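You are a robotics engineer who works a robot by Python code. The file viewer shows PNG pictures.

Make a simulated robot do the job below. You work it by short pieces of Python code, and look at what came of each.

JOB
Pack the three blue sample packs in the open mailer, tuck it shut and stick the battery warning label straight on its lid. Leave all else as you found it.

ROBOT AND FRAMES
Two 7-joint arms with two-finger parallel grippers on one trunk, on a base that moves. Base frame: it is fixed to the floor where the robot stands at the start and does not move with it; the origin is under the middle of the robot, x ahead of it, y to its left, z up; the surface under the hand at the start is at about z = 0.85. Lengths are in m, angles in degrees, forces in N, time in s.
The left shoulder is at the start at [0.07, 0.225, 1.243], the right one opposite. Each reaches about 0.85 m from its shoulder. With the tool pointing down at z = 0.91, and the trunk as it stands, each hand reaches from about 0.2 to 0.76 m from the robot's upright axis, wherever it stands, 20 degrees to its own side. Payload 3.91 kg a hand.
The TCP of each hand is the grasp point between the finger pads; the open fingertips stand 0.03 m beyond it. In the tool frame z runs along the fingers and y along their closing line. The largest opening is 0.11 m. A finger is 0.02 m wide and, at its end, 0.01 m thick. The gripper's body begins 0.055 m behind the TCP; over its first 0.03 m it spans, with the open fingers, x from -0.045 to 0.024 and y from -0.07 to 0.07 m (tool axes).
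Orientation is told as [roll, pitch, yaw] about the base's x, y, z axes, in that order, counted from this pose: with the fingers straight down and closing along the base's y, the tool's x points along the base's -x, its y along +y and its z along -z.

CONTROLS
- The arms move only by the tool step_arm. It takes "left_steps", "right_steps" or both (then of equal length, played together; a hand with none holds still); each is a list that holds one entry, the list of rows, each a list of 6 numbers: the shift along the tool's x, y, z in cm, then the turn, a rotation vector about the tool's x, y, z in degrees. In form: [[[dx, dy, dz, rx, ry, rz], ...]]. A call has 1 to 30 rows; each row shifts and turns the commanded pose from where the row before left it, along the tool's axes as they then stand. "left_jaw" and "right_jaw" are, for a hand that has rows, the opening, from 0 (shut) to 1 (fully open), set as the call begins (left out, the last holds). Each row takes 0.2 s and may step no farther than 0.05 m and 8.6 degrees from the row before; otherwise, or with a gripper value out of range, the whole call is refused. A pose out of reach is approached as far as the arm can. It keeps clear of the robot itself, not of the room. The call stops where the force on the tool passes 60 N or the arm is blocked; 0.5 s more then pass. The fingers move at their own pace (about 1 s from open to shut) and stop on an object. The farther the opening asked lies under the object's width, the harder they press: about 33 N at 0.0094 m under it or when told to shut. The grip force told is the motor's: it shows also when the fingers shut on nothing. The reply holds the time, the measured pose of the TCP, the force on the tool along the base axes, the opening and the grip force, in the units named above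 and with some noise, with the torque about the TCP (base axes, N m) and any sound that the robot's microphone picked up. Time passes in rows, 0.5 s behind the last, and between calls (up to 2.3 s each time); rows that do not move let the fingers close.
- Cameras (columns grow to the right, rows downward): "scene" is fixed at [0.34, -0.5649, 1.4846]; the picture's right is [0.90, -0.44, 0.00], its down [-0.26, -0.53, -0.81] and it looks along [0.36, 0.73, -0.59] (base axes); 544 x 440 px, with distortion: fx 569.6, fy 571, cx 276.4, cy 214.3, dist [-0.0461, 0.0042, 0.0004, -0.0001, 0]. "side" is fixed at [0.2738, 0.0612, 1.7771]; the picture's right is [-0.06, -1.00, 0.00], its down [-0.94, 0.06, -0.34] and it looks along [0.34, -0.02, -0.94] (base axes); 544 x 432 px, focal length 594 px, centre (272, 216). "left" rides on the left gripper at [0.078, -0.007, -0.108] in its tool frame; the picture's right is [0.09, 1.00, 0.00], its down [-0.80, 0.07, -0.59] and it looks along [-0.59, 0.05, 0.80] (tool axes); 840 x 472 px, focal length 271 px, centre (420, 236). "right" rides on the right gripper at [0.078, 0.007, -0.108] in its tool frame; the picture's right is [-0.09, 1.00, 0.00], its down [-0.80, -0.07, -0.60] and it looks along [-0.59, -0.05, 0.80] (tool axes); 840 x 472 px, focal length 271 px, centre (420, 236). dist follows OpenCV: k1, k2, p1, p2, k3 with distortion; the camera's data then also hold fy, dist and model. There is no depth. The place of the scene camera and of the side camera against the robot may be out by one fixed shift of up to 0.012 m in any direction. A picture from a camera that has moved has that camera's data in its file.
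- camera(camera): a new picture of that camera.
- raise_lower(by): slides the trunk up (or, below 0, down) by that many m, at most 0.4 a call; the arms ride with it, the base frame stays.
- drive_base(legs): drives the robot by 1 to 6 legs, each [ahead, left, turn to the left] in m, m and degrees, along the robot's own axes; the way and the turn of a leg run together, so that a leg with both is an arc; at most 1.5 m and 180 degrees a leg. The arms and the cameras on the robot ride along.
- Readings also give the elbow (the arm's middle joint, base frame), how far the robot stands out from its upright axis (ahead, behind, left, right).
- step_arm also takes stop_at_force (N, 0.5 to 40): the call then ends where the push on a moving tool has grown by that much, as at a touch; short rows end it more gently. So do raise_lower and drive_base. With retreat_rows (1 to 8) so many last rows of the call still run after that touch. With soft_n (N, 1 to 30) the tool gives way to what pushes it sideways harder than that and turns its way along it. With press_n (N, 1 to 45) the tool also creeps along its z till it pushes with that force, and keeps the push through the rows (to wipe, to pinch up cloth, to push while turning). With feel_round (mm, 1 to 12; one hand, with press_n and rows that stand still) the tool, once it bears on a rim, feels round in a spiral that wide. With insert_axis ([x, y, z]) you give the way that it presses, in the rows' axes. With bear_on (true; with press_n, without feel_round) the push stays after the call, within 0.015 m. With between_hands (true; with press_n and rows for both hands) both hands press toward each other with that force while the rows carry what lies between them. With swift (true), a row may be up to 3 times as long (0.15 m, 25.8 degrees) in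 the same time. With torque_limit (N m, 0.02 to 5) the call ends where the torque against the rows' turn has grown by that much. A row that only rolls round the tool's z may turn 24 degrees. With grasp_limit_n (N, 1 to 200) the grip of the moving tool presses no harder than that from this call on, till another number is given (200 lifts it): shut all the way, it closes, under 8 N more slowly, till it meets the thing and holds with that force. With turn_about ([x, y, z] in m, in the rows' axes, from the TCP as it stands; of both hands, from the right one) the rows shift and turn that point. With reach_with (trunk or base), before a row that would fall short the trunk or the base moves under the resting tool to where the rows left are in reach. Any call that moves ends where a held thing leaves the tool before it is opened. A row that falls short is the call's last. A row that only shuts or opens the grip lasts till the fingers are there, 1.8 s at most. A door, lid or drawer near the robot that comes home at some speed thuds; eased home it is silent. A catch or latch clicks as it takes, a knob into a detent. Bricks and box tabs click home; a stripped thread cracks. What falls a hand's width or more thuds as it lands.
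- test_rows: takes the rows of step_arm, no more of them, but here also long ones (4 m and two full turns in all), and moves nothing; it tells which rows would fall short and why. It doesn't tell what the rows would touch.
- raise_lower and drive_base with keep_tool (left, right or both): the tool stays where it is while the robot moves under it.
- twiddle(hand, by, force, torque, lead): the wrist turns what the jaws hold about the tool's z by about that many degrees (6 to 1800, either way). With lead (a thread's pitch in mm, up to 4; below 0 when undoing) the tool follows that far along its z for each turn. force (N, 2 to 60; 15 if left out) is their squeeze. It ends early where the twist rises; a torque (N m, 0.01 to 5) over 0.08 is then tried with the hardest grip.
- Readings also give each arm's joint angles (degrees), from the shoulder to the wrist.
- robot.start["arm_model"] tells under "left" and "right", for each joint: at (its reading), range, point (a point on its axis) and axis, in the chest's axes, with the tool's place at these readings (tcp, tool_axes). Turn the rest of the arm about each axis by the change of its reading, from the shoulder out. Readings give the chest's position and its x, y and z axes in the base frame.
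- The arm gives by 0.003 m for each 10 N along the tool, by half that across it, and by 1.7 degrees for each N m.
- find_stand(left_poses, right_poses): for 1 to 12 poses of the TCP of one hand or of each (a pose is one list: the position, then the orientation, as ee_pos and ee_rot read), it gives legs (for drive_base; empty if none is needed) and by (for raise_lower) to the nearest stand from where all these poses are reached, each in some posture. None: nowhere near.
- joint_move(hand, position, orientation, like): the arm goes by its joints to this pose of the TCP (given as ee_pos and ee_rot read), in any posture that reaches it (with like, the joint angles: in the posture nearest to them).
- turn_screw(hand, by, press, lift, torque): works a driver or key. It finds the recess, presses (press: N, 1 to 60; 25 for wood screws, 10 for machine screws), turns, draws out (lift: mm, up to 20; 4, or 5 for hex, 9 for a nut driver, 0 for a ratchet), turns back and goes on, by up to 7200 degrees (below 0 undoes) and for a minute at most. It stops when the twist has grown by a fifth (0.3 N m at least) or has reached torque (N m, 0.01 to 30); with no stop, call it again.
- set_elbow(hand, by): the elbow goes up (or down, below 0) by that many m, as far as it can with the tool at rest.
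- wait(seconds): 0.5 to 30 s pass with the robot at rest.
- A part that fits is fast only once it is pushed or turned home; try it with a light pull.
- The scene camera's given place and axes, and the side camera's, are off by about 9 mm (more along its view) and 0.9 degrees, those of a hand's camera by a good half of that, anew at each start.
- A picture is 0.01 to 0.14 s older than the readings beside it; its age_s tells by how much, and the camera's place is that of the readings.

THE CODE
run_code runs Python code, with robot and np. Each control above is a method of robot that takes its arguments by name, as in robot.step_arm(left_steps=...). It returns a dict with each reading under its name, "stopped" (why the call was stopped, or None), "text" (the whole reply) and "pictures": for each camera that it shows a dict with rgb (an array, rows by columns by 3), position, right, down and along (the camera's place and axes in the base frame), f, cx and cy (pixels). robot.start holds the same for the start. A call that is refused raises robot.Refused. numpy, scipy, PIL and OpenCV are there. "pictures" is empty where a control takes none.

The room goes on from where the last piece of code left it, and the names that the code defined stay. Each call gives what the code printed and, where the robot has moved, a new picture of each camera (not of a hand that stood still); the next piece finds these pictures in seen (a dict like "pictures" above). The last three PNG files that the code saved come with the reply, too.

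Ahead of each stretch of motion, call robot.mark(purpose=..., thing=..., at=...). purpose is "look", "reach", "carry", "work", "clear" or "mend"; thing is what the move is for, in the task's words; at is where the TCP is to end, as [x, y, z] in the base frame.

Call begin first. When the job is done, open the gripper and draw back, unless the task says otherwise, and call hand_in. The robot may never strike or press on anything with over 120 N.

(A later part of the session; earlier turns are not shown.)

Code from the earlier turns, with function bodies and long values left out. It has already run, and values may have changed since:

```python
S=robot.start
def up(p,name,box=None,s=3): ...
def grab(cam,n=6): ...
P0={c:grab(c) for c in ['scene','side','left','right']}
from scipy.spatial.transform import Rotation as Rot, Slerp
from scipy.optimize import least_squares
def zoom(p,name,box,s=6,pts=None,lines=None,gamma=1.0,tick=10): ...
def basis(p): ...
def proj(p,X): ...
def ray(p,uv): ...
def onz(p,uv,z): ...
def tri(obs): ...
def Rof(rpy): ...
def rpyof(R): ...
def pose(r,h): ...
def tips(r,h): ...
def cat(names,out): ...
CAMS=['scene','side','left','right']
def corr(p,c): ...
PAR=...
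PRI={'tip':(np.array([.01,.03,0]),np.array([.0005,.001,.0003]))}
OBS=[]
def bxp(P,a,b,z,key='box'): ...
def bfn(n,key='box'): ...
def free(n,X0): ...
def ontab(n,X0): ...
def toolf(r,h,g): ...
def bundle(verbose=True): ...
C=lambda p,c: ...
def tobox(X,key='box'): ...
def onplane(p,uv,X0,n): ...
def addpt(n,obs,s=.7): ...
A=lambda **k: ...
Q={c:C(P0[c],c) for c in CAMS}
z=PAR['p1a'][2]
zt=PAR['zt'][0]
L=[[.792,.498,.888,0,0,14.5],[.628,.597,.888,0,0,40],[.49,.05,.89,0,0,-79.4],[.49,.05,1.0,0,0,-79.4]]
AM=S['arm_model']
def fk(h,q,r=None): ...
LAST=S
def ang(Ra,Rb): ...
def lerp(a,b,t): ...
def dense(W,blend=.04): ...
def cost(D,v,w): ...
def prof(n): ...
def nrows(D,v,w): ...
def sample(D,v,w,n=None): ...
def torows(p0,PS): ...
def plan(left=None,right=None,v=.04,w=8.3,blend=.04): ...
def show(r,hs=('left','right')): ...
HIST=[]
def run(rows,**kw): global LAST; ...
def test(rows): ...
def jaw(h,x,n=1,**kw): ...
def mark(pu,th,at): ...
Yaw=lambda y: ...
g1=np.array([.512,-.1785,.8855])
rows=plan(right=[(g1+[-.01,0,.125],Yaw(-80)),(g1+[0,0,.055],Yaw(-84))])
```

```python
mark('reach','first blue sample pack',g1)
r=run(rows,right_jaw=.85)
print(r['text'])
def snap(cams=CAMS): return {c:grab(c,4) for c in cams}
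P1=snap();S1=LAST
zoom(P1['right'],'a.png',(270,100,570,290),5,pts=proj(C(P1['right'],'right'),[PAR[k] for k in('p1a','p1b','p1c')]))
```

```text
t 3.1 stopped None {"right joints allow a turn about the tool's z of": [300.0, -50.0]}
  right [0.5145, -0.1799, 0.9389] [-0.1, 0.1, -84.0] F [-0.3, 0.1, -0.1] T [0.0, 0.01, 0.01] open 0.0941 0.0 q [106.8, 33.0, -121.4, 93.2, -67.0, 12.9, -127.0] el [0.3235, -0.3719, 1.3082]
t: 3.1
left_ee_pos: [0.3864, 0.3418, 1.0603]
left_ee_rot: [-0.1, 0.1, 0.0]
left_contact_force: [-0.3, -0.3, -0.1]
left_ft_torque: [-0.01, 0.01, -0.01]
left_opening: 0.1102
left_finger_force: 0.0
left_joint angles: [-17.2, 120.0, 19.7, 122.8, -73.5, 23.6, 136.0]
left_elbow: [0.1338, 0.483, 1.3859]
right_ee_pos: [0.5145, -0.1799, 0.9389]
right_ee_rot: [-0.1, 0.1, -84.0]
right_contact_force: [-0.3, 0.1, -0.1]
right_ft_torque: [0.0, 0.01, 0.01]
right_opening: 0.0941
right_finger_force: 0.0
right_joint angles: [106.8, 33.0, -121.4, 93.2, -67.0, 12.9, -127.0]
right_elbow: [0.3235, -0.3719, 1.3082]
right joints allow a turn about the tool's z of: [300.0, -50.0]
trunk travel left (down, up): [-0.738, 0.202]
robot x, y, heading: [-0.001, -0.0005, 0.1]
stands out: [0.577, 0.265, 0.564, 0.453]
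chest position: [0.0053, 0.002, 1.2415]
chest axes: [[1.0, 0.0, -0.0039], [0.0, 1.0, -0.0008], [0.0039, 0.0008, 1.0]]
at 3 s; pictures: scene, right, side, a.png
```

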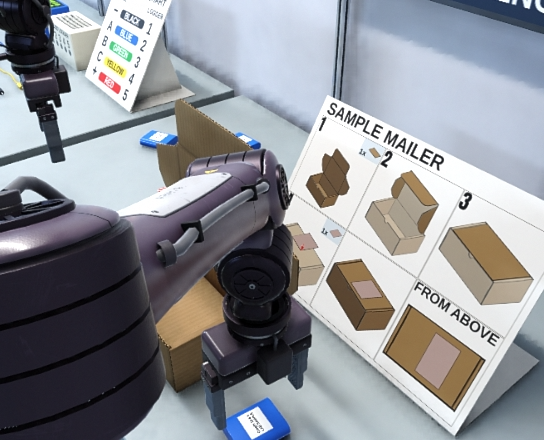

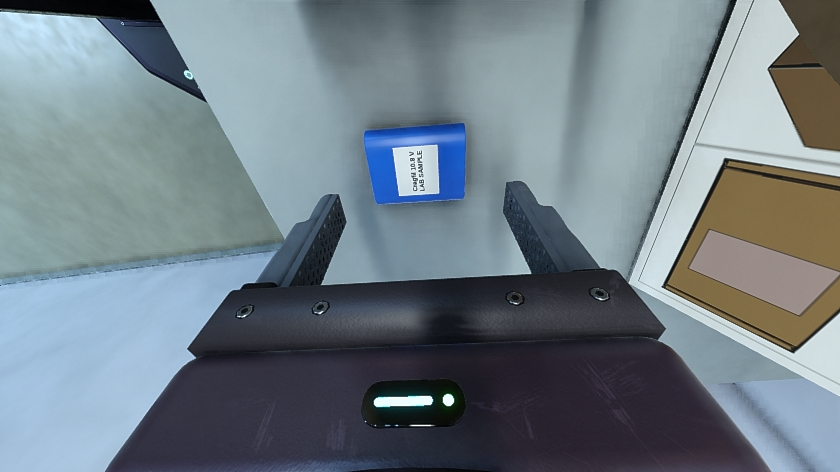

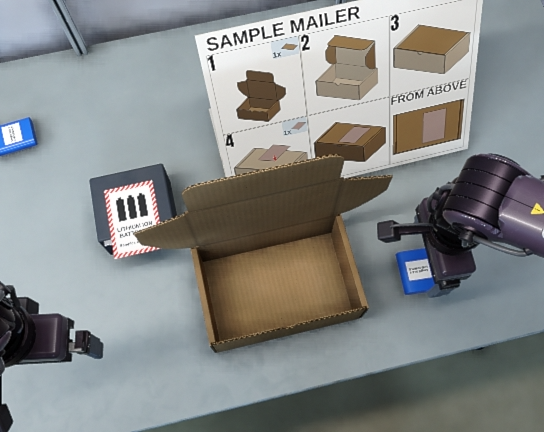

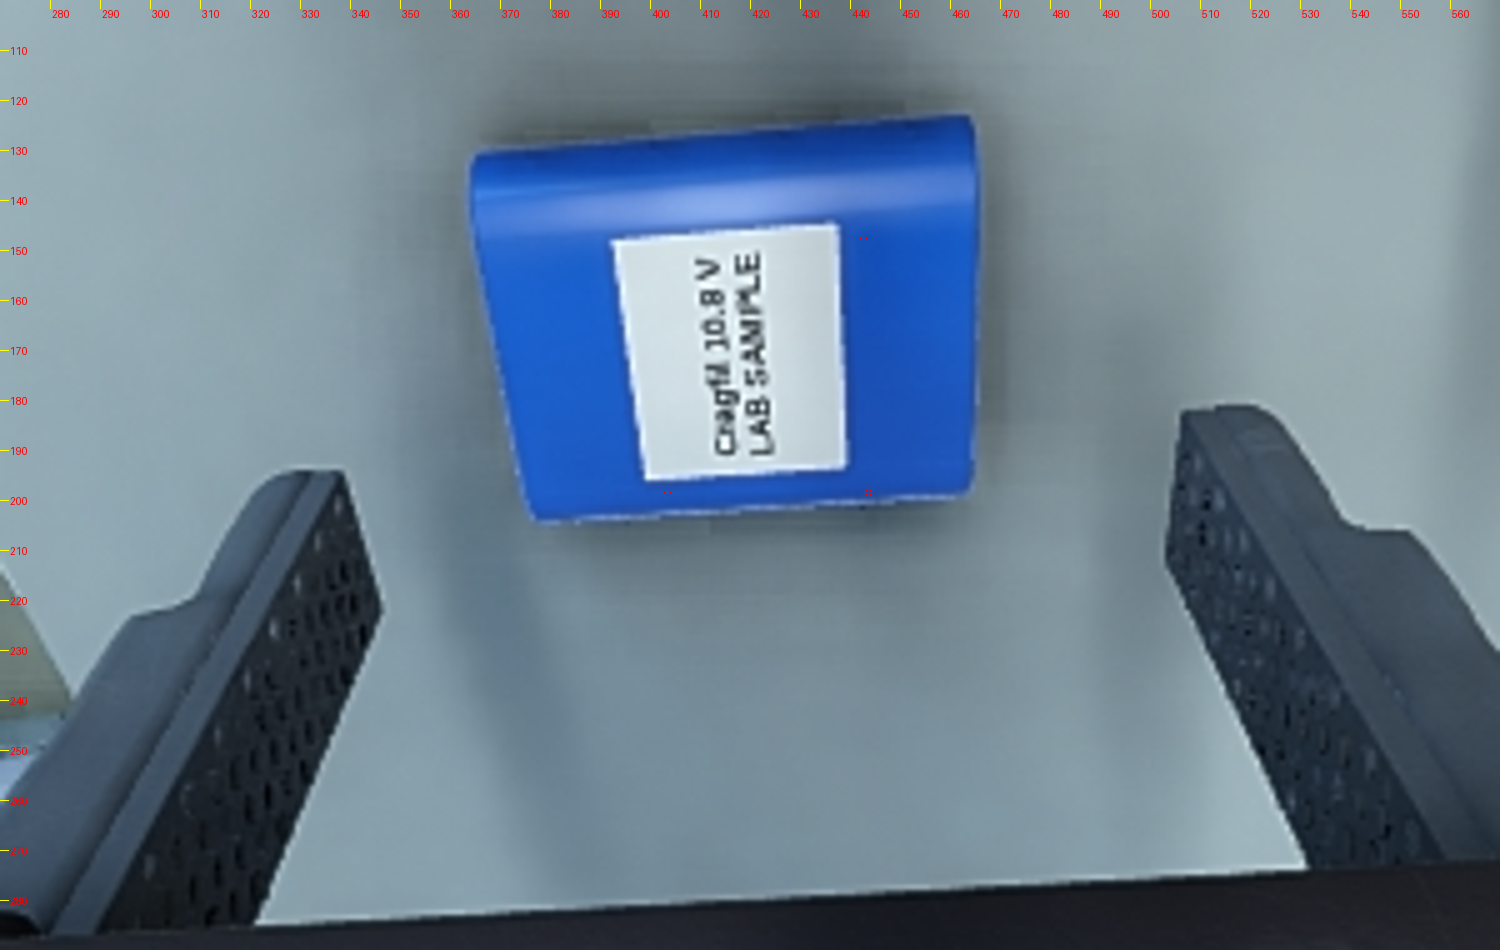

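```python
for n,uv in dict(p1a=(437.6,144.5),p1b=(439.4,193),p1c=(399,196)).items(): OBS.append(('right',P1['right'],uv,free(n,0),.8,n))
addpt('p1d',[('right',P1['right'],(392,148)),('scene',P0['scene'],(236.7,417.3))])
zoom(P1['right'],'t1.png',(600,250,680,320),7)
zoom(P1['side'],'t2.png',(330,280,400,340),7)
zoom(P1['scene'],'t3.png',(20,110,90,180),7)
cat(['t1.png','t2.png','t3.png'],'a.png')
bundle()
```

```text
p1d [ 0.4933 -0.1605  0.868 ] [array([2.6, 1. ]), array([-1.5,  0.2])]
box [0.5656 0.0635 0.1842] +- [0.0009 0.0007 0.0029]
dim [0.2341 0.1482 0.0804 0.0103] +- [0.0011 0.0008 0.0011 0.001 ]
zt [0.8548] +- [0.0018]
scr [ 0.0231 -0.0634  0.0253  0.046 ] +- [0.0015 0.0017 0.0008 0.0014]
tip [0.0097 0.0294 0.0004] +- [0.0002 0.001  0.0003]
scene [-0.0005  0.0025  0.0118  0.0105  0.0107  0.0022] +- [0.0034 0.0027 0.0032 0.0031 0.004  0.0036]
side [-0.0037 -0.0089 -0.0088  0.0055 -0.009  -0.0064] +- [0.0049 0.0044 0.0026 0.0049 0.0051 0.0025]
left [ 0.0016  0.0047  0.014   0.0055 -0.0034  0.0099] +- [0.0003 0.0008 0.0012 0.0035 0.0019 0.0015]
right [-0.0011 -0.0003 -0.0021  0.0019 -0.0005 -0.0096] +- [0.0003 0.0008 0.0012 0.0034 0.0019 0.0018]
wL [0.5341 0.2387 1.046 ] +- [0.0016 0.0019 0.0028]
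wR [ 0.5982 -0.1116  1.0462] +- [0.0015 0.0016 0.0024]
lidL [0.5466 0.1652 1.0766] +- [0.0016 0.0019 0.0026]
lidR [ 0.585  -0.0383  1.0787] +- [0.0015 0.0017 0.0024]
lab [0.5374 0.2951 0.9249] +- [0.0014 0.001  0.002 ]
cardTL [0.7885 0.1467 1.1158] +- [0.0024 0.0021 0.0029]
cardBR [ 0.7235 -0.2942  0.8561] +- [0.0023 0.0018 0.0037]
dFL [0.5651 0.319 ] +- [0.0015 0.0013]
tabc [0.9037 0.7577] +- [0.0046 0.005 ]
p1a [ 0.522  -0.1555  0.8707] +- [0.0005 0.0007 0.0021]
p1b [ 0.5258 -0.1917  0.8695] +- [0.0006 0.0009 0.002 ]
p1c [ 0.4958 -0.1948  0.8697] +- [0.0005 0.0008 0.0018]
p2a [0.7668 0.5057 0.8707] +- [0.0033 0.0031 0.0031]
p2b [0.775  0.4752 0.8709] +- [0.0033 0.0029 0.0032]
p2c [0.8098 0.4853 0.8722] +- [0.0032 0.0029 0.0031]
p2d [0.802  0.5163 0.8712] +- [0.0033 0.0031 0.0031]
p3c [0.6479 0.5918 0.8717] +- [0.0041 0.0067 0.0039]
p3b [0.6246 0.5773 0.8666] +- [0.004  0.0066 0.004 ]
p1d [ 0.492  -0.1588  0.8706] +- [0.0005 0.0007 0.002 ]
[('FLb', 'right', (1.4, -0.0)), ('FRb', 'left', (4.1, -0.8)), ('BRt', 'side', (0.3, -1.6)), ('lab', 'scene', (0.2, 2.1)), ('tip', 'right', (-1.0, -0.6))]
at 3 s; pictures: a.png
```

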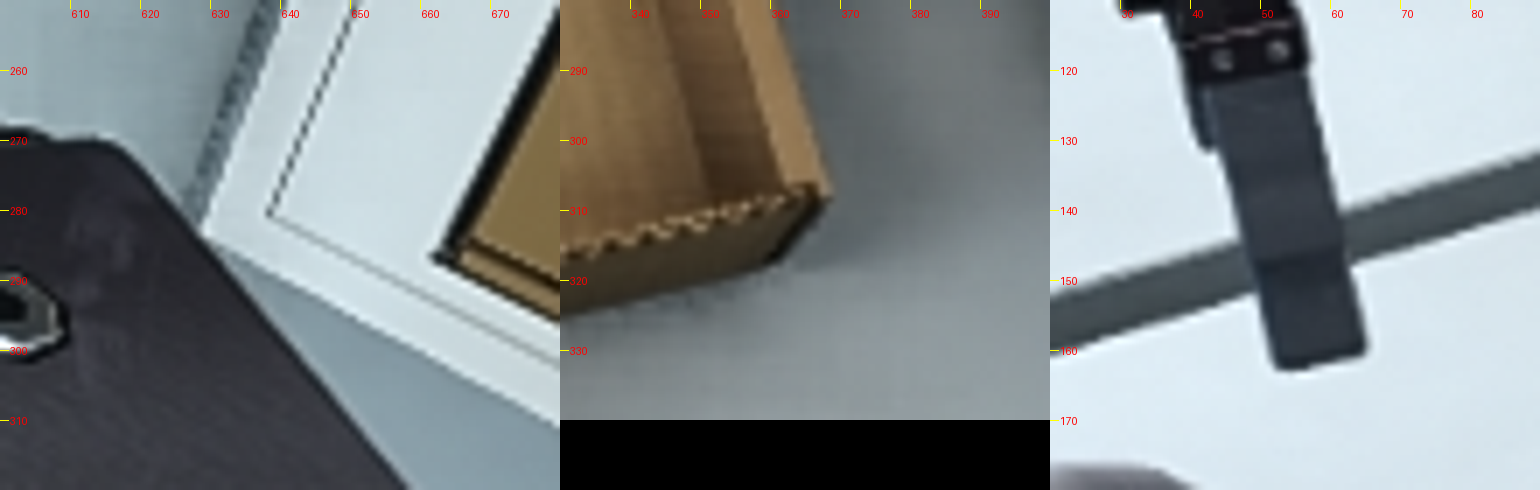

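```python
OBS[:]=[o for o in OBS if not(o[5]=='FRb' and o[0]=='left')]
OBS.append(('side',P1['side'],(369,307.8),bfn('FRt'),1,'FRt'))
OBS.append(('side',P1['side'],(360.7,317.7),bfn('FRb'),1,'FRb'))
OBS.append(('right',P1['right'],(628.5,283.3),free('cardBR',0),1,'cardBR'))
OBS.append(('scene',P1['scene'],(58.7,162),toolf(S1,'left',lambda P:[0,-.063,.029]),1,'ltip'))
PRI['zt']=(np.array([.851]),np.array([.002]))
bundle(False);print({k:PAR[k] for k in('box','dim','zt','p1a','p1b','p1c','p1d')})
c=np.mean([PAR['p1'+k] for k in 'abcd'],0);print(c)
g1=np.array([c[0],c[1],.8865])
mark('reach','first blue sample pack',g1)
r=run(plan(right=[(g1+[0,0,.025],Yaw(-84)),(g1,Yaw(-84))],v=.02))
r=jaw('right',.5,grasp_limit_n=20)
```

```text
{'box': array([0.5657, 0.0635, 0.1826]), 'dim': array([0.2331, 0.1486, 0.0823, 0.0091]), 'zt': array([0.8525]), 'p1a': array([ 0.522 , -0.1557,  0.87  ]), 'p1b': array([ 0.5257, -0.1919,  0.8687]), 'p1c': array([ 0.4956, -0.195 ,  0.8689]), 'p1d': array([ 0.4918, -0.159 ,  0.8698])}
[ 0.5088 -0.1754  0.8694]
t 5.2 stopped None {"right joints allow a turn about the tool's z of": [310.0, -50.0]}
  right [0.5064, -0.1747, 0.889] [0.2, -0.1, -84.0] F [1.1, 0.7, -0.5] T [-0.03, 0.01, -0.02] open 0.0941 0.0 q [100.8, 31.7, -122.9, 92.2, -62.3, 7.8, -126.2] el [0.3313, -0.3677, 1.2817]
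t 6.5 stopped None {'left_mean force': [-0.19, -0.03, 0.29], 'right_mean force': [0.03, -0.04, -0.02], "right joints allow a turn about the tool's z of": [310.0, -50.0]}
  right [0.5071, -0.1741, 0.8885] [0.1, 0.1, -84.0] F [-0.3, -0.4, -0.4] T [0.02, -0.06, 0.01] open 0.0678 12.2 q [100.9, 31.8, -122.9, 92.1, -62.3, 8.0, -126.3] el [0.3327, -0.3693, 1.2845]
at 7 s; pictures: scene, right, side
```

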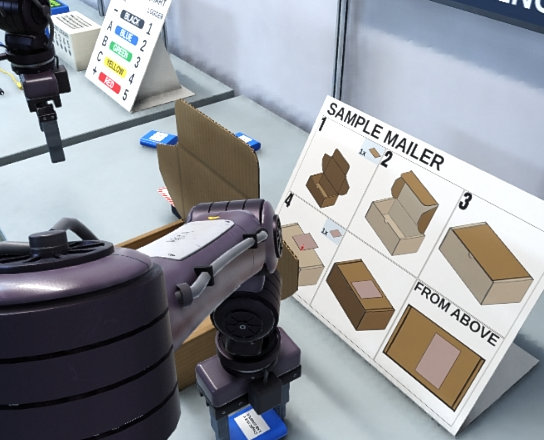

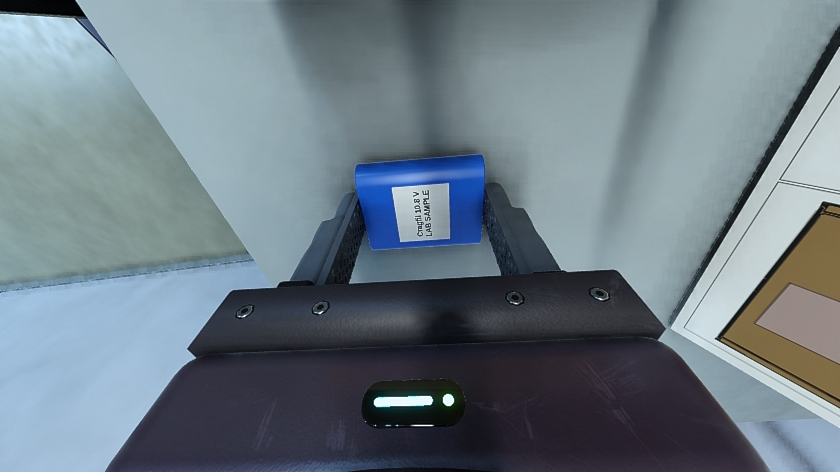

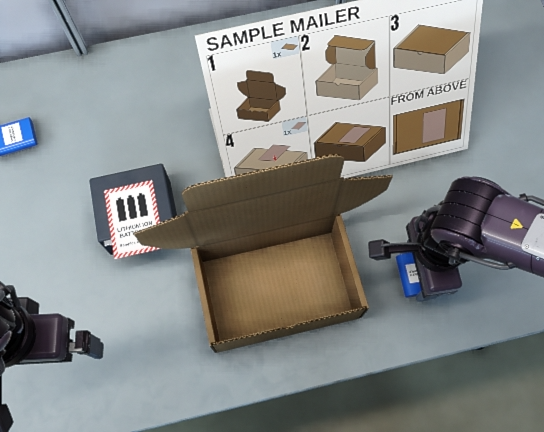

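```python
P2=snap();S2=LAST
p,R,J=fk('right',LAST['right_joint angles']);print(p,np.array(J))
q=C(P2['side'],'side')
zoom(P2['side'],'a.png',(340,160,544,320),7,pts=proj(q,J[3:]+[p]),gamma=.7)
for z in (1.13,1.16,1.19): print([onz(q,uv,z) for uv in [(468,177),(441,212),(470,238)]])
zoom(P2['scene'],'b.png',(150,180,330,440),5,pts=proj(C(P2['scene'],'scene'),J[3:]+[p]),gamma=.7)
```

```text
[ 0.5041 -0.1747  0.8895] [[ 0.0708 -0.1552  1.2416]
 [ 0.0708 -0.2252  1.2414]
 [ 0.146  -0.2726  1.2558]
 [ 0.3319 -0.369   1.2804]
 [ 0.4933 -0.1702  1.1538]
 [ 0.5028 -0.1752  1.0795]
 [ 0.5031 -0.175   1.0245]]
[array([ 0.5553, -0.1821,  1.13  ]), array([ 0.5125, -0.143 ,  1.13  ]), array([ 0.4787, -0.1718,  1.13  ])]
[array([ 0.5428, -0.1708,  1.16  ]), array([ 0.5019, -0.1335,  1.16  ]), array([ 0.4697, -0.161 ,  1.16  ])]
[array([ 0.5304, -0.1596,  1.19  ]), array([ 0.4914, -0.124 ,  1.19  ]), array([ 0.4607, -0.1502,  1.19  ])]
at 7 s; pictures: a.png, b.png
```

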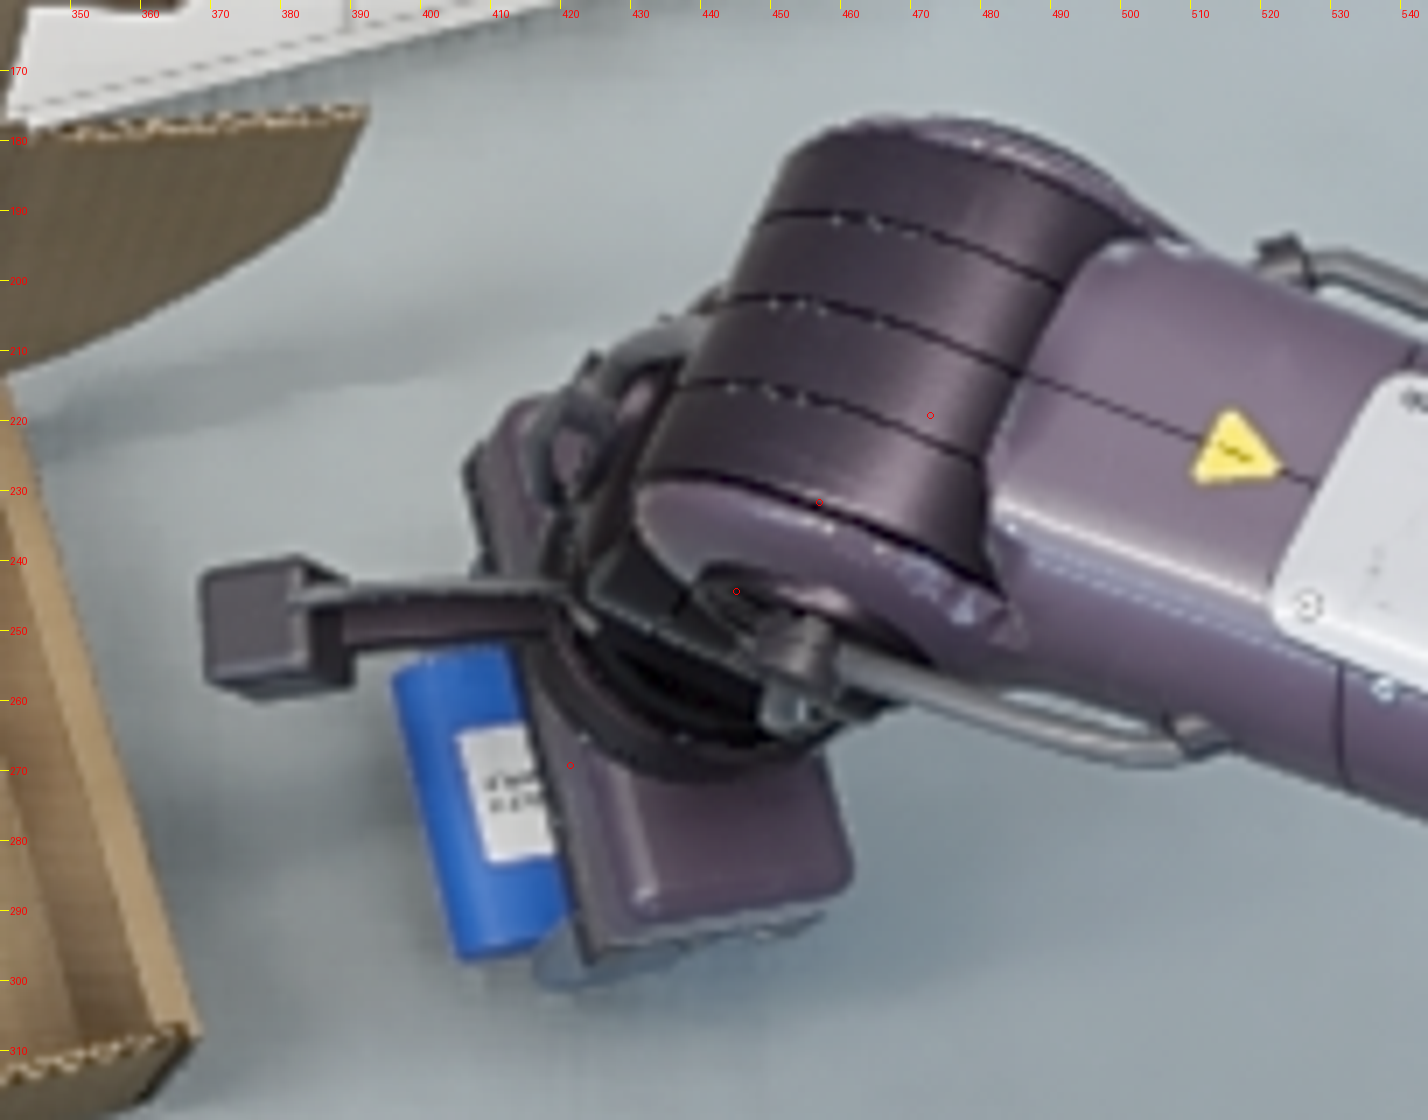

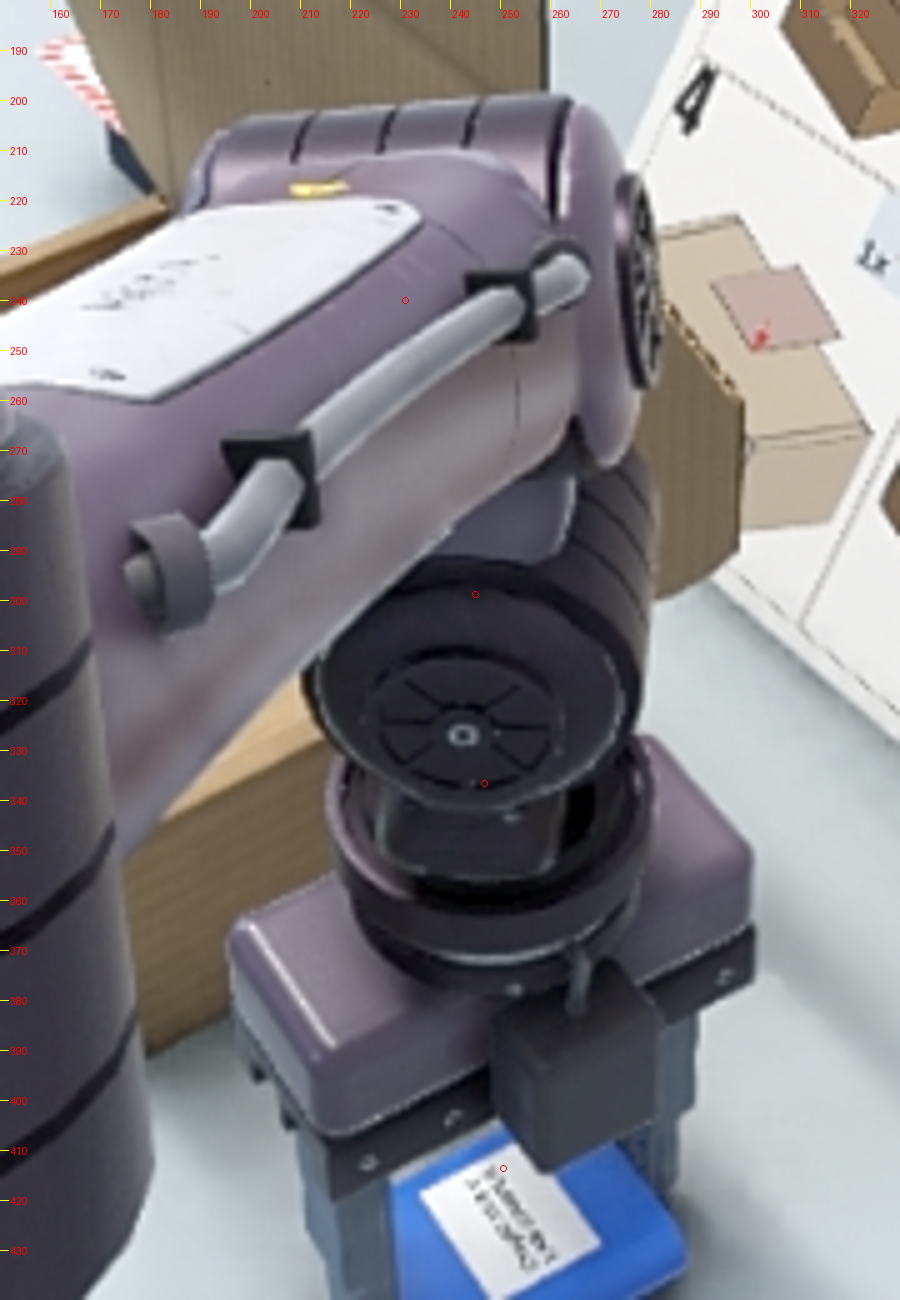

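```python
CMD={'right':(np.array([.5066,-.1741,.8883]),Yaw(-84)),'left':(np.array([.3863,.342,1.0602]),Yaw(0))}
def plan(left=None,right=None,v=.04,w=8.3,blend=.04):
    D={h:dense([CMD[h]]+list(W),blend) for h,W in(('left',left),('right',right)) if W}
    n=max(nrows(d,v,w) for d in D.values())
    return {h:torows(CMD[h],sample(d,v,w,n)) for h,d in D.items()}
def adv(p,R):
    for x in R: p=(p[0]+p[1]@np.array(x[:3])/100,p[1]@Rot.from_rotvec(x[3:],degrees=True).as_matrix())
    return p
def run(rows,**kw):
    global LAST
    n=len(next(iter(rows.values())))
    for i in range(0,n,30):
        r=robot.step_arm(**{h+'_steps':[R[i:i+30]] for h,R in rows.items()},**kw);LAST=r;HIST.append(r)
        for h,R in rows.items():
            CMD[h]=adv(CMD[h],R[i:i+30])
            e=np.linalg.norm(CMD[h][0]-pose(r,h)[0])
            if r['stopped'] or e>.008: print('resync',h,e);CMD[h]=pose(r,h)
        if r['stopped']:break
    show(r,list(rows));return r
def B(a,b,z,key='box'):
    p=bxp(PAR,a,b,0,key);p[2]=z;return p
by=np.degrees(PAR['box'][2]);Rp=Yaw(by-90)
d1=B(-.077,-.057,.8925)
mark('carry','first blue sample pack',d1)
p=CMD['right'][0]
rows=plan(right=[(p+[0,0,.125],Yaw(-83)),(d1+[0,0,.125],Rp),(d1+[0,0,.012],Rp)],v=.035,blend=.035)
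rows['right']+=[[0,0,.7,0,0,0],[0,0,.35,0,0,0],[0,0,.15,0,0,0]]
if 'every row' in test(rows): r=run(rows)
print(d1)
```

```text
16 rows: every row is in reach
t 10.0 stopped None {"right joints allow a turn about the tool's z of": [300.0, -70.0]}
  right [0.502, -0.0076, 0.8923] [0.2, 0.2, -79.5] F [0.3, -0.4, -2.0] T [0.03, 0.04, 0.05] open 0.0676 19.4 q [99.0, 6.1, -119.7, 80.7, -62.5, 13.1, -115.0] el [0.3702, -0.2397, 1.2786]
[ 0.5004 -0.0066  0.8925]
at 10 s; pictures: scene, right, side
```

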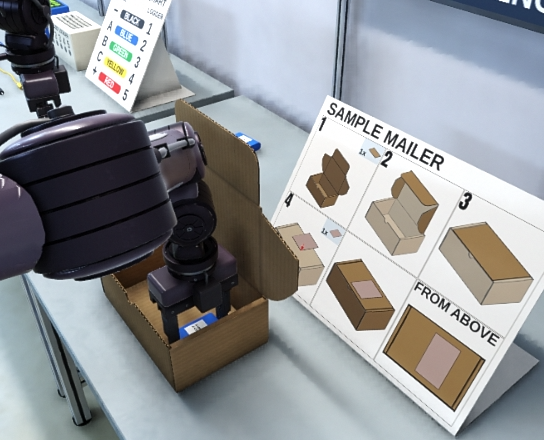

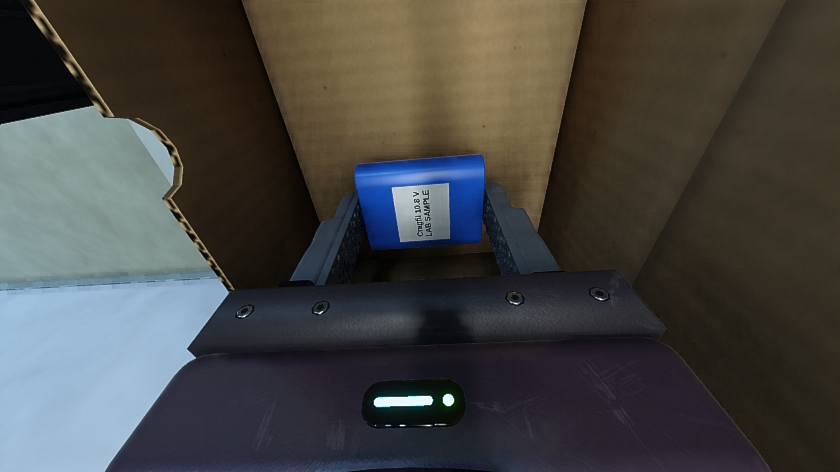

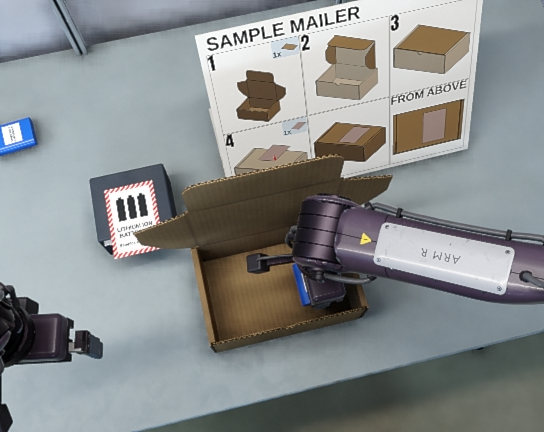

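```python
P3=snap();S3=LAST
park=np.array([.41,-.31,1.06])
mark('clear','first blue sample pack',park)
r=run({'right':[[0,0,.05,0,0,0],[0]*6]},right_jaw=.71)
rows=plan(right=[(d1+[-.002,0,.135],Rp),(park,Rp)],blend=.04)
r=run(rows)
P4=snap();S4=LAST
def chest(x,y,hd,z=1.2416):
    Rz=Rot.from_euler('z',hd,degrees=True).as_matrix()
    return {'chest axes':Rz.T,'chest position':np.array([x,y,z])+Rz@[.006,.002,0]}
def ik(h,pz,ch,q0,wq=.0003,margin=4):
    lo,hi=np.array(AM[h]['range']).T;q0=np.clip(q0,lo+margin+.01,hi-margin-.01)
    def f(q):
        p,R,_=fk(h,q,ch)
        return np.r_[(p-pz[0])*10,Rot.from_matrix(R.T@pz[1]).as_rotvec()*2,(q-q0)*wq]
    s=least_squares(f,q0,bounds=(lo+margin,hi-margin),x_scale=30,max_nfev=60)
    return s.x,np.linalg.norm(s.fun[:3])/10,np.degrees(np.linalg.norm(s.fun[3:6])/2)
g2=np.r_[np.mean([PAR['p2'+k] for k in 'abcd'],0)[:2],.887];print(g2)
for st in [(.06,.19,-20),(.08,.22,-20),(.06,.25,-20),(.06,.25,-30),(.08,.25,-25),(.08,.25,-10),(.08,.25,0)]:
  for z in (1.24,1.14):
    o=[]
    for tl in (0,-10,-20):
        q,e,a=ik('left',(g2,Rof([0,tl,14.5])),chest(*st,z),np.array(LAST['left_joint angles']));o.append((round(e,4),round(a,1),round(q[3])))
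    print(st,z,np.array(o).ravel())
```

```text
t 11.0 stopped None {"right joints allow a turn about the tool's z of": [300.0, -70.0]}
  right [0.5012, -0.0083, 0.892] [0.1, 0.2, -79.5] F [-0.1, 0.1, -0.6] T [0.0, 0.03, 0.03] open 0.0784 0.0 q [98.9, 5.9, -119.7, 80.4, -62.5, 13.1, -115.0] el [0.3685, -0.2403, 1.2775]
t 14.1 stopped None {"right joints allow a turn about the tool's z of": [310.0, -30.0]}
  right [0.4098, -0.3101, 1.0585] [0.1, 0.3, -79.5] F [0.4, 0.1, 0.4] T [0.06, 0.01, 0.02] open 0.0784 0.1 q [139.4, 63.6, -132.5, 118.4, -83.2, 19.1, -142.4] el [0.1763, -0.4877, 1.3472]
[0.789 0.496 0.887]
(0.06, 0.19, -20) 1.24 [ 0.035   6.9    68.      0.0217  3.7    71.      0.0104  1.4    75.    ]
(0.06, 0.19, -20) 1.14 [ 0.0046  1.7    55.      0.      0.     61.      0.      0.     73.    ]
(0.08, 0.22, -20) 1.24 [ 0.0249  5.2    71.      0.0122  2.1    74.      0.0017  0.2    78.    ]
(0.08, 0.22, -20) 1.14 [ 0.  0. 58.  0.  0. 70.  0.  0. 81.]
(0.06, 0.25, -20) 1.24 [ 0.0365  7.8    72.      0.0251  4.4    74.      0.0158  2.4    78.    ]
(0.06, 0.25, -20) 1.14 [ 0.0083  3.     59.      0.      0.     64.      0.      0.     76.    ]
(0.06, 0.25, -30) 1.24 [ 0.0105  2.3    67.      0.0001  0.     70.      0.      0.     78.    ]
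(0.06, 0.25, -30) 1.14 [ 0.  0. 60.  0.  0. 73.  0.  0. 83.]
(0.08, 0.25, -25) 1.24 [ 0.0136  2.8    71.      0.0004  0.1    74.      0.      0.     81.    ]
(0.08, 0.25, -25) 1.14 [ 0.  0. 63.  0.  0. 75.  0.  0. 85.]
(0.08, 0.25, -10) 1.24 [ 0.0624 13.9    78.      0.0529 10.4    81.      0.0453  7.7    84.    ]
(0.08, 0.25, -10) 1.14 [ 0.0307 10.3    69.      0.0188  5.9    72.      0.0077  2.2    75.    ]
(0.08, 0.25, 0) 1.24 [ 0.1092 22.1    85.      0.1018 18.1    87.      0.0959 14.9    89.    ]
(0.08, 0.25, 0) 1.14 [ 0.0708 20.4    78.      0.0606 16.2    81.      0.0514 12.6    83.    ]
at 14 s; pictures: scene, right, side
```

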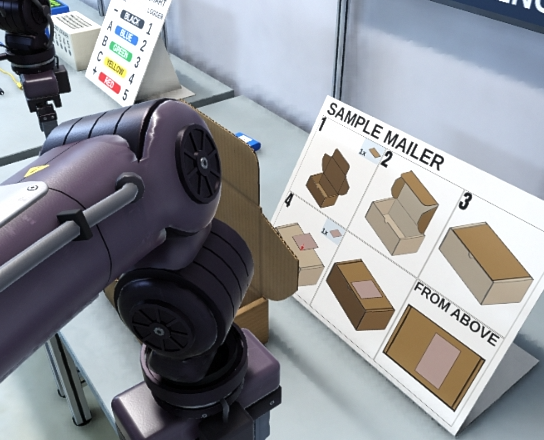

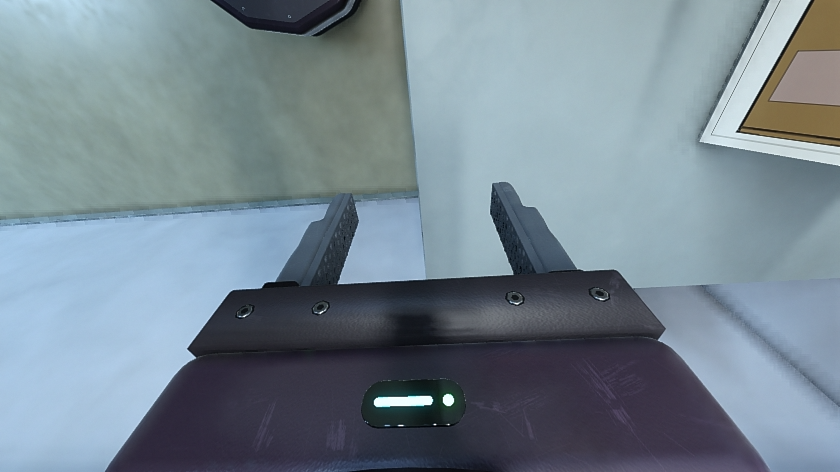

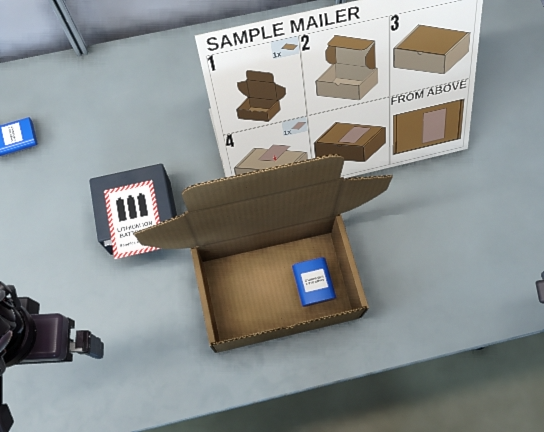

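```python
g3=np.array([.626,.595,.887])
d2=B(-.077,0,.892);d3=B(-.077,.057,.892)
up_=np.array([0,0,.13])
q00=np.array(LAST['left_joint angles'])
for st in [(.08,.22,-30),(.08,.22,-35),(.09,.2,-35),(.07,.25,-35),(.1,.22,-30)]:
  for z in (1.24,1.17):
    print(st,z)
    q=q00
    for nm,pz in [('g2up',(g2+up_,Yaw(14.5))),('g2',(g2,Yaw(14.5))),('d2up',(d2+up_,Rp)),('d2',(d2,Rp)),('g3up',(g3+up_,Yaw(40))),('g3',(g3,Yaw(40))),('d3',(d3,Rp))]:
        q,e,a=ik('left',pz,chest(*st,z),q,margin=2);print('  ',nm,q.round(0),round(e,4),round(a,1))
```

```text
(0.08, 0.22, -30) 1.24
   g2up [-46. 126.  12.  65. -63.  39. 137.] 0.0 0.0
   g2 [-64. 129.   7.  64. -35.  38. 155.] 0.0001 0.0
   d2up [-64. 145.  69. 116. -66.  15. 122.] 0.0264 9.3
   d2 [-64. 145.  46. 119. -41.   4. 119.] 0.0594 14.7
   g3up [-64.  61.  75. 102. -82. -11. 142.] 0.0467 17.9
   g3 [-64.  74.  55.  89. -80.  -7. 145.] 0.0 0.0
   d3 [-64. 145.  44. 122. -45.   3. 120.] 0.0337 8.9
(0.08, 0.22, -30) 1.17
   g2up [-39. 131.   8.  62. -70.  45. 133.] 0.0 0.0
   g2 [-54. 124.  14.  65. -55.  36. 142.] 0.0 0.0
   d2up [-64. 145.  81. 113. -79.  21. 120.] 0.0223 8.4
   d2 [-64. 145.  58. 117. -55.  10. 121.] 0.0367 11.4
   g3up [-64.  55.  84. 109. -82.  -9. 142.] 0.0594 27.8
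   g3 [-64.  67.  66.  96. -82. -10. 143.] 0.0299 8.8
   d3 [-64. 145.  58. 121. -61.  10. 123.] 0.014 4.6
(0.08, 0.22, -35) 1.24
   g2up [-36. 118.   6.  67. -68.  34. 133.] 0.0 0.0
   g2 [-61. 116.  14.  64. -49.  31. 143.] 0.0 0.0
   d2up [-64. 145.  68. 115. -71.  16. 125.] 0.0116 4.2
   d2 [-64. 145.  44. 118. -43.   5. 122.] 0.0409 10.6
   g3up [-64.  50.  79. 105. -82. -14. 138.] 0.0485 20.7
   g3 [-64.  64.  60.  89. -82. -11. 140.] 0.0063 1.5
   d3 [ 80.  41. -95. 113. -82. -11. 117.] 0.0 0.0
(0.08, 0.22, -35) 1.17
   g2up [-30. 124.   3.  64. -75.  40. 129.] 0.0 0.0
   g2 [-45. 116.   9.  67. -60.  32. 138.] 0.0 0.0
   d2up [-62. 145.  78. 112. -82.  23. 123.] 0.0082 3.7
   d2 [-64. 145.  57. 117. -59.  11. 125.] 0.0204 6.6
   g3up [-64.  45.  88. 111. -82. -12. 138.] 0.0602 30.2
   g3 [-64.  56.  70.  98. -82. -14. 138.] 0.0343 11.8
   d3 [-64. 145.  57. 121. -64.  10. 128.] 0.0 0.0
(0.09, 0.2, -35) 1.24
   g2up [-31. 116.   3.  67. -70.  32. 130.] 0.0 0.0
   g2 [-57. 113.  12.  65. -50.  30. 140.] 0.0 0.0
   d2up [-64. 145.  69. 117. -74.  16. 127.] 0.0051 1.9
   d2 [-64. 145.  44. 120. -45.   4. 124.] 0.033 8.8
   g3up [-64.  46.  80. 105. -82. -16. 134.] 0.0487 21.4
   g3 [-64.  60.  61.  89. -82. -12. 136.] 0.009 2.2
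   d3 [-64. 145.  42. 124. -49.   1. 126.] 0.0114 3.2
(0.09, 0.2, -35) 1.17
   g2up [-25. 122.   0.  65. -77.  38. 126.] 0.0 0.0
   g2 [-40. 113.   5.  68. -61.  30. 135.] 0.0 0.0
   d2up [-59. 145.  77. 115. -82.  25. 125.] 0.003 1.4
   d2 [-64. 145.  57. 119. -61.  10. 127.] 0.0134 4.4
   g3up [-64.  42.  90. 111. -82. -13. 134.] 0.0604 30.8
   g3 [-64.  52.  72.  98. -82. -15. 134.] 0.0351 12.6
   d3 [-64. 141.  57. 126. -66.   8. 128.] 0.0 0.0
(0.07, 0.25, -35) 1.24
   g2up [-41. 122.  10.  66. -66.  36. 138.] 0.0 0.0
   g2 [-64. 120.  16.  63. -47.  32. 147.] 0.0 0.0
   d2up [-64. 145.  68. 112. -67.  16. 123.] 0.0224 8.0
   d2 [-64. 145.  45. 115. -41.   6. 121.] 0.0543 13.6
   g3up [-64.  54.  77. 106. -82. -13. 143.] 0.0481 19.7
   g3 [-64.  68.  58.  91. -82. -10. 146.] 0.0024 0.5
   d3 [ 81.  35. -95. 106. -82. -10. 116.] 0.0 0.0
(0.07, 0.25, -35) 1.17
   g2up [-35. 127.   6.  63. -73.  42. 133.] 0.0 0.0
   g2 [-50. 120.  12.  66. -58.  33. 142.] 0.0 0.0
   d2up [-64. 145.  80. 109. -80.  21. 121.] 0.0187 7.1
   d2 [-64. 145.  57. 114. -55.  11. 123.] 0.0322 10.1
   g3up [-64.  49.  86. 112. -82. -11. 143.] 0.0601 29.3
   g3 [-64.  60.  68.  99. -82. -13. 144.] 0.033 10.7
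   d3 [-64. 145.  57. 118. -62.  10. 125.] 0.0102 3.4
(0.1, 0.22, -30) 1.24
   g2up [-40. 122.  12.  71. -66.  33. 138.] 0.0 0.0
   g2 [-63. 121.  18.  68. -49.  29. 145.] 0.0 0.0
   d2up [-64. 145.  70. 118. -66.  15. 125.] 0.0278 9.7
   d2 [-64. 145.  46. 121. -41.   3. 121.] 0.0611 15.0
   g3up [-64.  55.  76. 107. -82. -12. 142.] 0.0481 19.3
   g3 [-64.  69.  57.  93. -82.  -9. 145.] 0.0009 0.2
   d3 [ 81.  32. -97. 111. -82. -11. 119.] 0.0 0.0
(0.1, 0.22, -30) 1.17
   g2up [-33. 127.   9.  68. -74.  39. 133.] 0.0 0.0
   g2 [-49. 121.  14.  71. -58.  31. 141.] 0.0 0.0
   d2up [-64. 145.  82. 116. -78.  21. 124.] 0.0233 8.8
   d2 [-64. 145.  59. 120. -54.   9. 124.] 0.0382 11.8
   g3up [-64.  50.  86. 113. -82. -10. 141.] 0.0601 29.0
   g3 [-64.  62.  67. 101. -82. -12. 143.] 0.0325 10.2
   d3 [-64. 145.  59. 124. -60.   9. 126.] 0.0159 5.2
at 14 s; pictures: none, as the robot has not moved
```

```python
qB=np.array([110,50,-120,80,-70,10,110.])
for st in [(.08,.22,-20),(.08,.18,-20),(.08,.26,-10),(.08,.3,0),(.07,.15,-30)]:
  for z in (1.24,):
    print(st,z)
    q=qB
    for nm,pz in [('g2up',(g2+[-.01,0,.06],Yaw(14.5))),('g2',(g2,Yaw(14.5))),('d2up',(d2+up_,Rp)),('d2',(d2,Rp)),('g3up',(g3+up_,Yaw(40))),('g3',(g3,Yaw(40))),('d3',(d3,Rp))]:
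        q,e,a=ik('left',pz,chest(*st,z),q,margin=2);print('  ',nm,q.round(0),round(e,4),round(a,1),fk('left',q,chest(*st,z))[2][3])
        if nm=='g2up': qq=q
    print(np.array([fk('left',q00+(qq-q00)*t,chest(*st,z))[0] for t in np.linspace(0,1,7)]).T)
```

```text
(0.08, 0.22, -20) 1.24
   g2up [ 100.   48. -122.   49.  -75.   21.  126.] 0.0 0.0 [0.4963 0.532  1.2673]
   g2 [  90.   42. -123.   39.  -68.   25.  126.] 0.0 0.0 [0.508  0.5057 1.2325]
   d2up [ 110.    9. -105.   94.  -77.   19.  115.] 0.0 0.0 [0.4992 0.3342 1.3384]
   d2 [  97.    5. -114.   89.  -66.    7.  114.] 0.0 0.0 [0.5087 0.3133 1.268 ]
   g3up [ 138.   79. -145.   85.  -82.   10.  152.] 0.0456 1.9 [0.3774 0.6625 1.2803]
   g3 [ 124.   84. -145.   88.  -69.    4.  153.] 0.0 0.0 [0.3686 0.6702 1.2523]
   d3 [ 105.   11. -124.  103.  -57.    8.  120.] 0.0 0.0 [0.5115 0.3481 1.3072]
[[0.5589 0.5981 0.614  0.627  0.65   0.6982 0.779 ]
 [0.4085 0.4839 0.5167 0.501  0.4682 0.4599 0.496 ]
 [1.0606 1.0439 0.9868 0.9192 0.8733 0.8723 0.947 ]]
(0.08, 0.18, -20) 1.24
   g2up [ 100.   49. -125.   45.  -75.   24.  121.] 0.0 0.0 [0.4928 0.4996 1.2656]
   g2 [  90.   43. -126.   35.  -67.   29.  122.] 0.0 0.0 [0.5059 0.4711 1.2287]
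   d2up [ 111.   16. -106.  103.  -76.   18.  116.] 0.0 0.0 [0.5051 0.3329 1.3426]
   d2 [  98.   12. -115.   97.  -65.    5.  114.] 0.0 0.0 [0.5177 0.3099 1.273 ]
   g3up [  0. 104.  -9.  88. -82.  15. 148.] 0.0001 0.1 [0.3418 0.634  1.3125]
   g3 [  7.  83. -17.  80. -80.  -5. 141.] 0.0 0.0 [0.3486 0.638  1.2042]
   d3 [ 81.  27. -96. 106. -82. -10. 109.] 0.0 0.0 [0.5213 0.3848 1.1984]
[[0.5589 0.5993 0.6146 0.6261 0.6486 0.6978 0.7789]
 [0.3685 0.4476 0.4862 0.4773 0.4523 0.4524 0.496 ]
 [1.0606 1.0438 0.9854 0.9153 0.8671 0.8667 0.947 ]]
(0.08, 0.26, -10) 1.24
   g2up [  96.   21. -131.   33.  -72.   35.  130.] 0.0001 0.0 [0.4866 0.5124 1.2588]
   g2 [  87.   15. -142.   22.  -60.   46.  136.] 0.0 0.0 [0.4886 0.4811 1.2115]
   d2up [ 119.  -16. -116.   76.  -62.   35.  115.] 0.0 0.0 [0.4206 0.3273 1.3711]
   d2 [ 103.  -20. -126.   71.  -54.   25.  116.] 0.0 0.0 [0.4352 0.3036 1.2934]
   g3up [ 129.   62. -137.   91.  -78.   17.  164.] 0.0 0.0 [0.361  0.7004 1.3274]
   g3 [ 111.   60. -139.   87.  -60.   12.  166.] 0.0 0.0 [0.389  0.6894 1.2859]
   d3 [ 107.  -11. -127.   87.  -51.   19.  119.] 0.0 0.0 [0.454  0.3476 1.3169]
[[0.5189 0.5418 0.5498 0.5621 0.5883 0.6568 0.7789]
 [0.5288 0.6018 0.6046 0.5448 0.4817 0.4677 0.496 ]
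 [1.0606 1.0227 0.9383 0.8561 0.8101 0.8228 0.947 ]]
(0.08, 0.3, 0) 1.24
   g2up [  92.   -2. -145.   20.  -63.   51.  140.] 0.0071 2.8 [0.4516 0.5048 1.237 ]
   g2 [  85.   -2. -145.   17.  -55.   47.  144.] 0.0131 4.9 [0.4488 0.5037 1.2004]
   d2up [101. -21. -95.  65. -77.  13.  99.] 0.0252 9.4 [0.4193 0.3985 1.294 ]
   d2 [ 74. -21. -88.  56. -78. -17.  84.] 0.0264 9.9 [0.414  0.3987 1.1656]
   g3up [ 110.   44. -114.   82.  -82.   16.  166.] 0.0 0.0 [0.3684 0.7207 1.3121]
   g3 [  96.   42. -118.   78.  -67.    9.  167.] 0.0 0.0 [0.3857 0.713  1.2559]
   d3 [ 79. -21. -94.  58. -82.  -8.  89.] 0.0055 2.2 [0.4194 0.3987 1.1876]
[[0.4656 0.4716 0.4761 0.4892 0.5171 0.6099 0.7719]
 [0.641  0.7061 0.6755 0.5762 0.4977 0.4906 0.4963]
 [1.0606 0.9991 0.8902 0.7985 0.7524 0.7755 0.9473]]
(0.07, 0.15, -30) 1.24
   g2up [ 104.   66. -128.   46.  -76.   21.  114.] 0.0 0.0 [0.4942 0.4749 1.2631]
   g2 [  91.   61. -127.   38.  -67.   28.  117.] 0.0 0.0 [0.5103 0.4491 1.2333]
   d2up [ 113.   36. -108.  116.  -78.   15.  119.] 0.0 0.0 [0.5287 0.3309 1.3363]
   d2 [  99.   33. -117.  110.  -66.   -1.  116.] 0.0 0.0 [0.5434 0.3053 1.2726]
   g3up [ 45. 111. -57.  83. -82.  15. 138.] 0.0001 0.0 [0.3393 0.5852 1.312 ]
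   g3 [ 41. 103. -73.  81. -60.  15. 143.] 0.0 0.0 [0.3685 0.5797 1.2821]
   d3 [ 79.  48. -95. 118. -82. -12. 110.] 0.0 0.0 [0.5328 0.3829 1.1983]
[[0.5744 0.6331 0.6586 0.6703 0.6863 0.7217 0.779 ]
 [0.2525 0.3342 0.3952 0.4199 0.4254 0.4434 0.496 ]
 [1.0606 1.0554 1.0112 0.9486 0.8989 0.8898 0.947 ]]
at 14 s; pictures: none, as the robot has not moved
```

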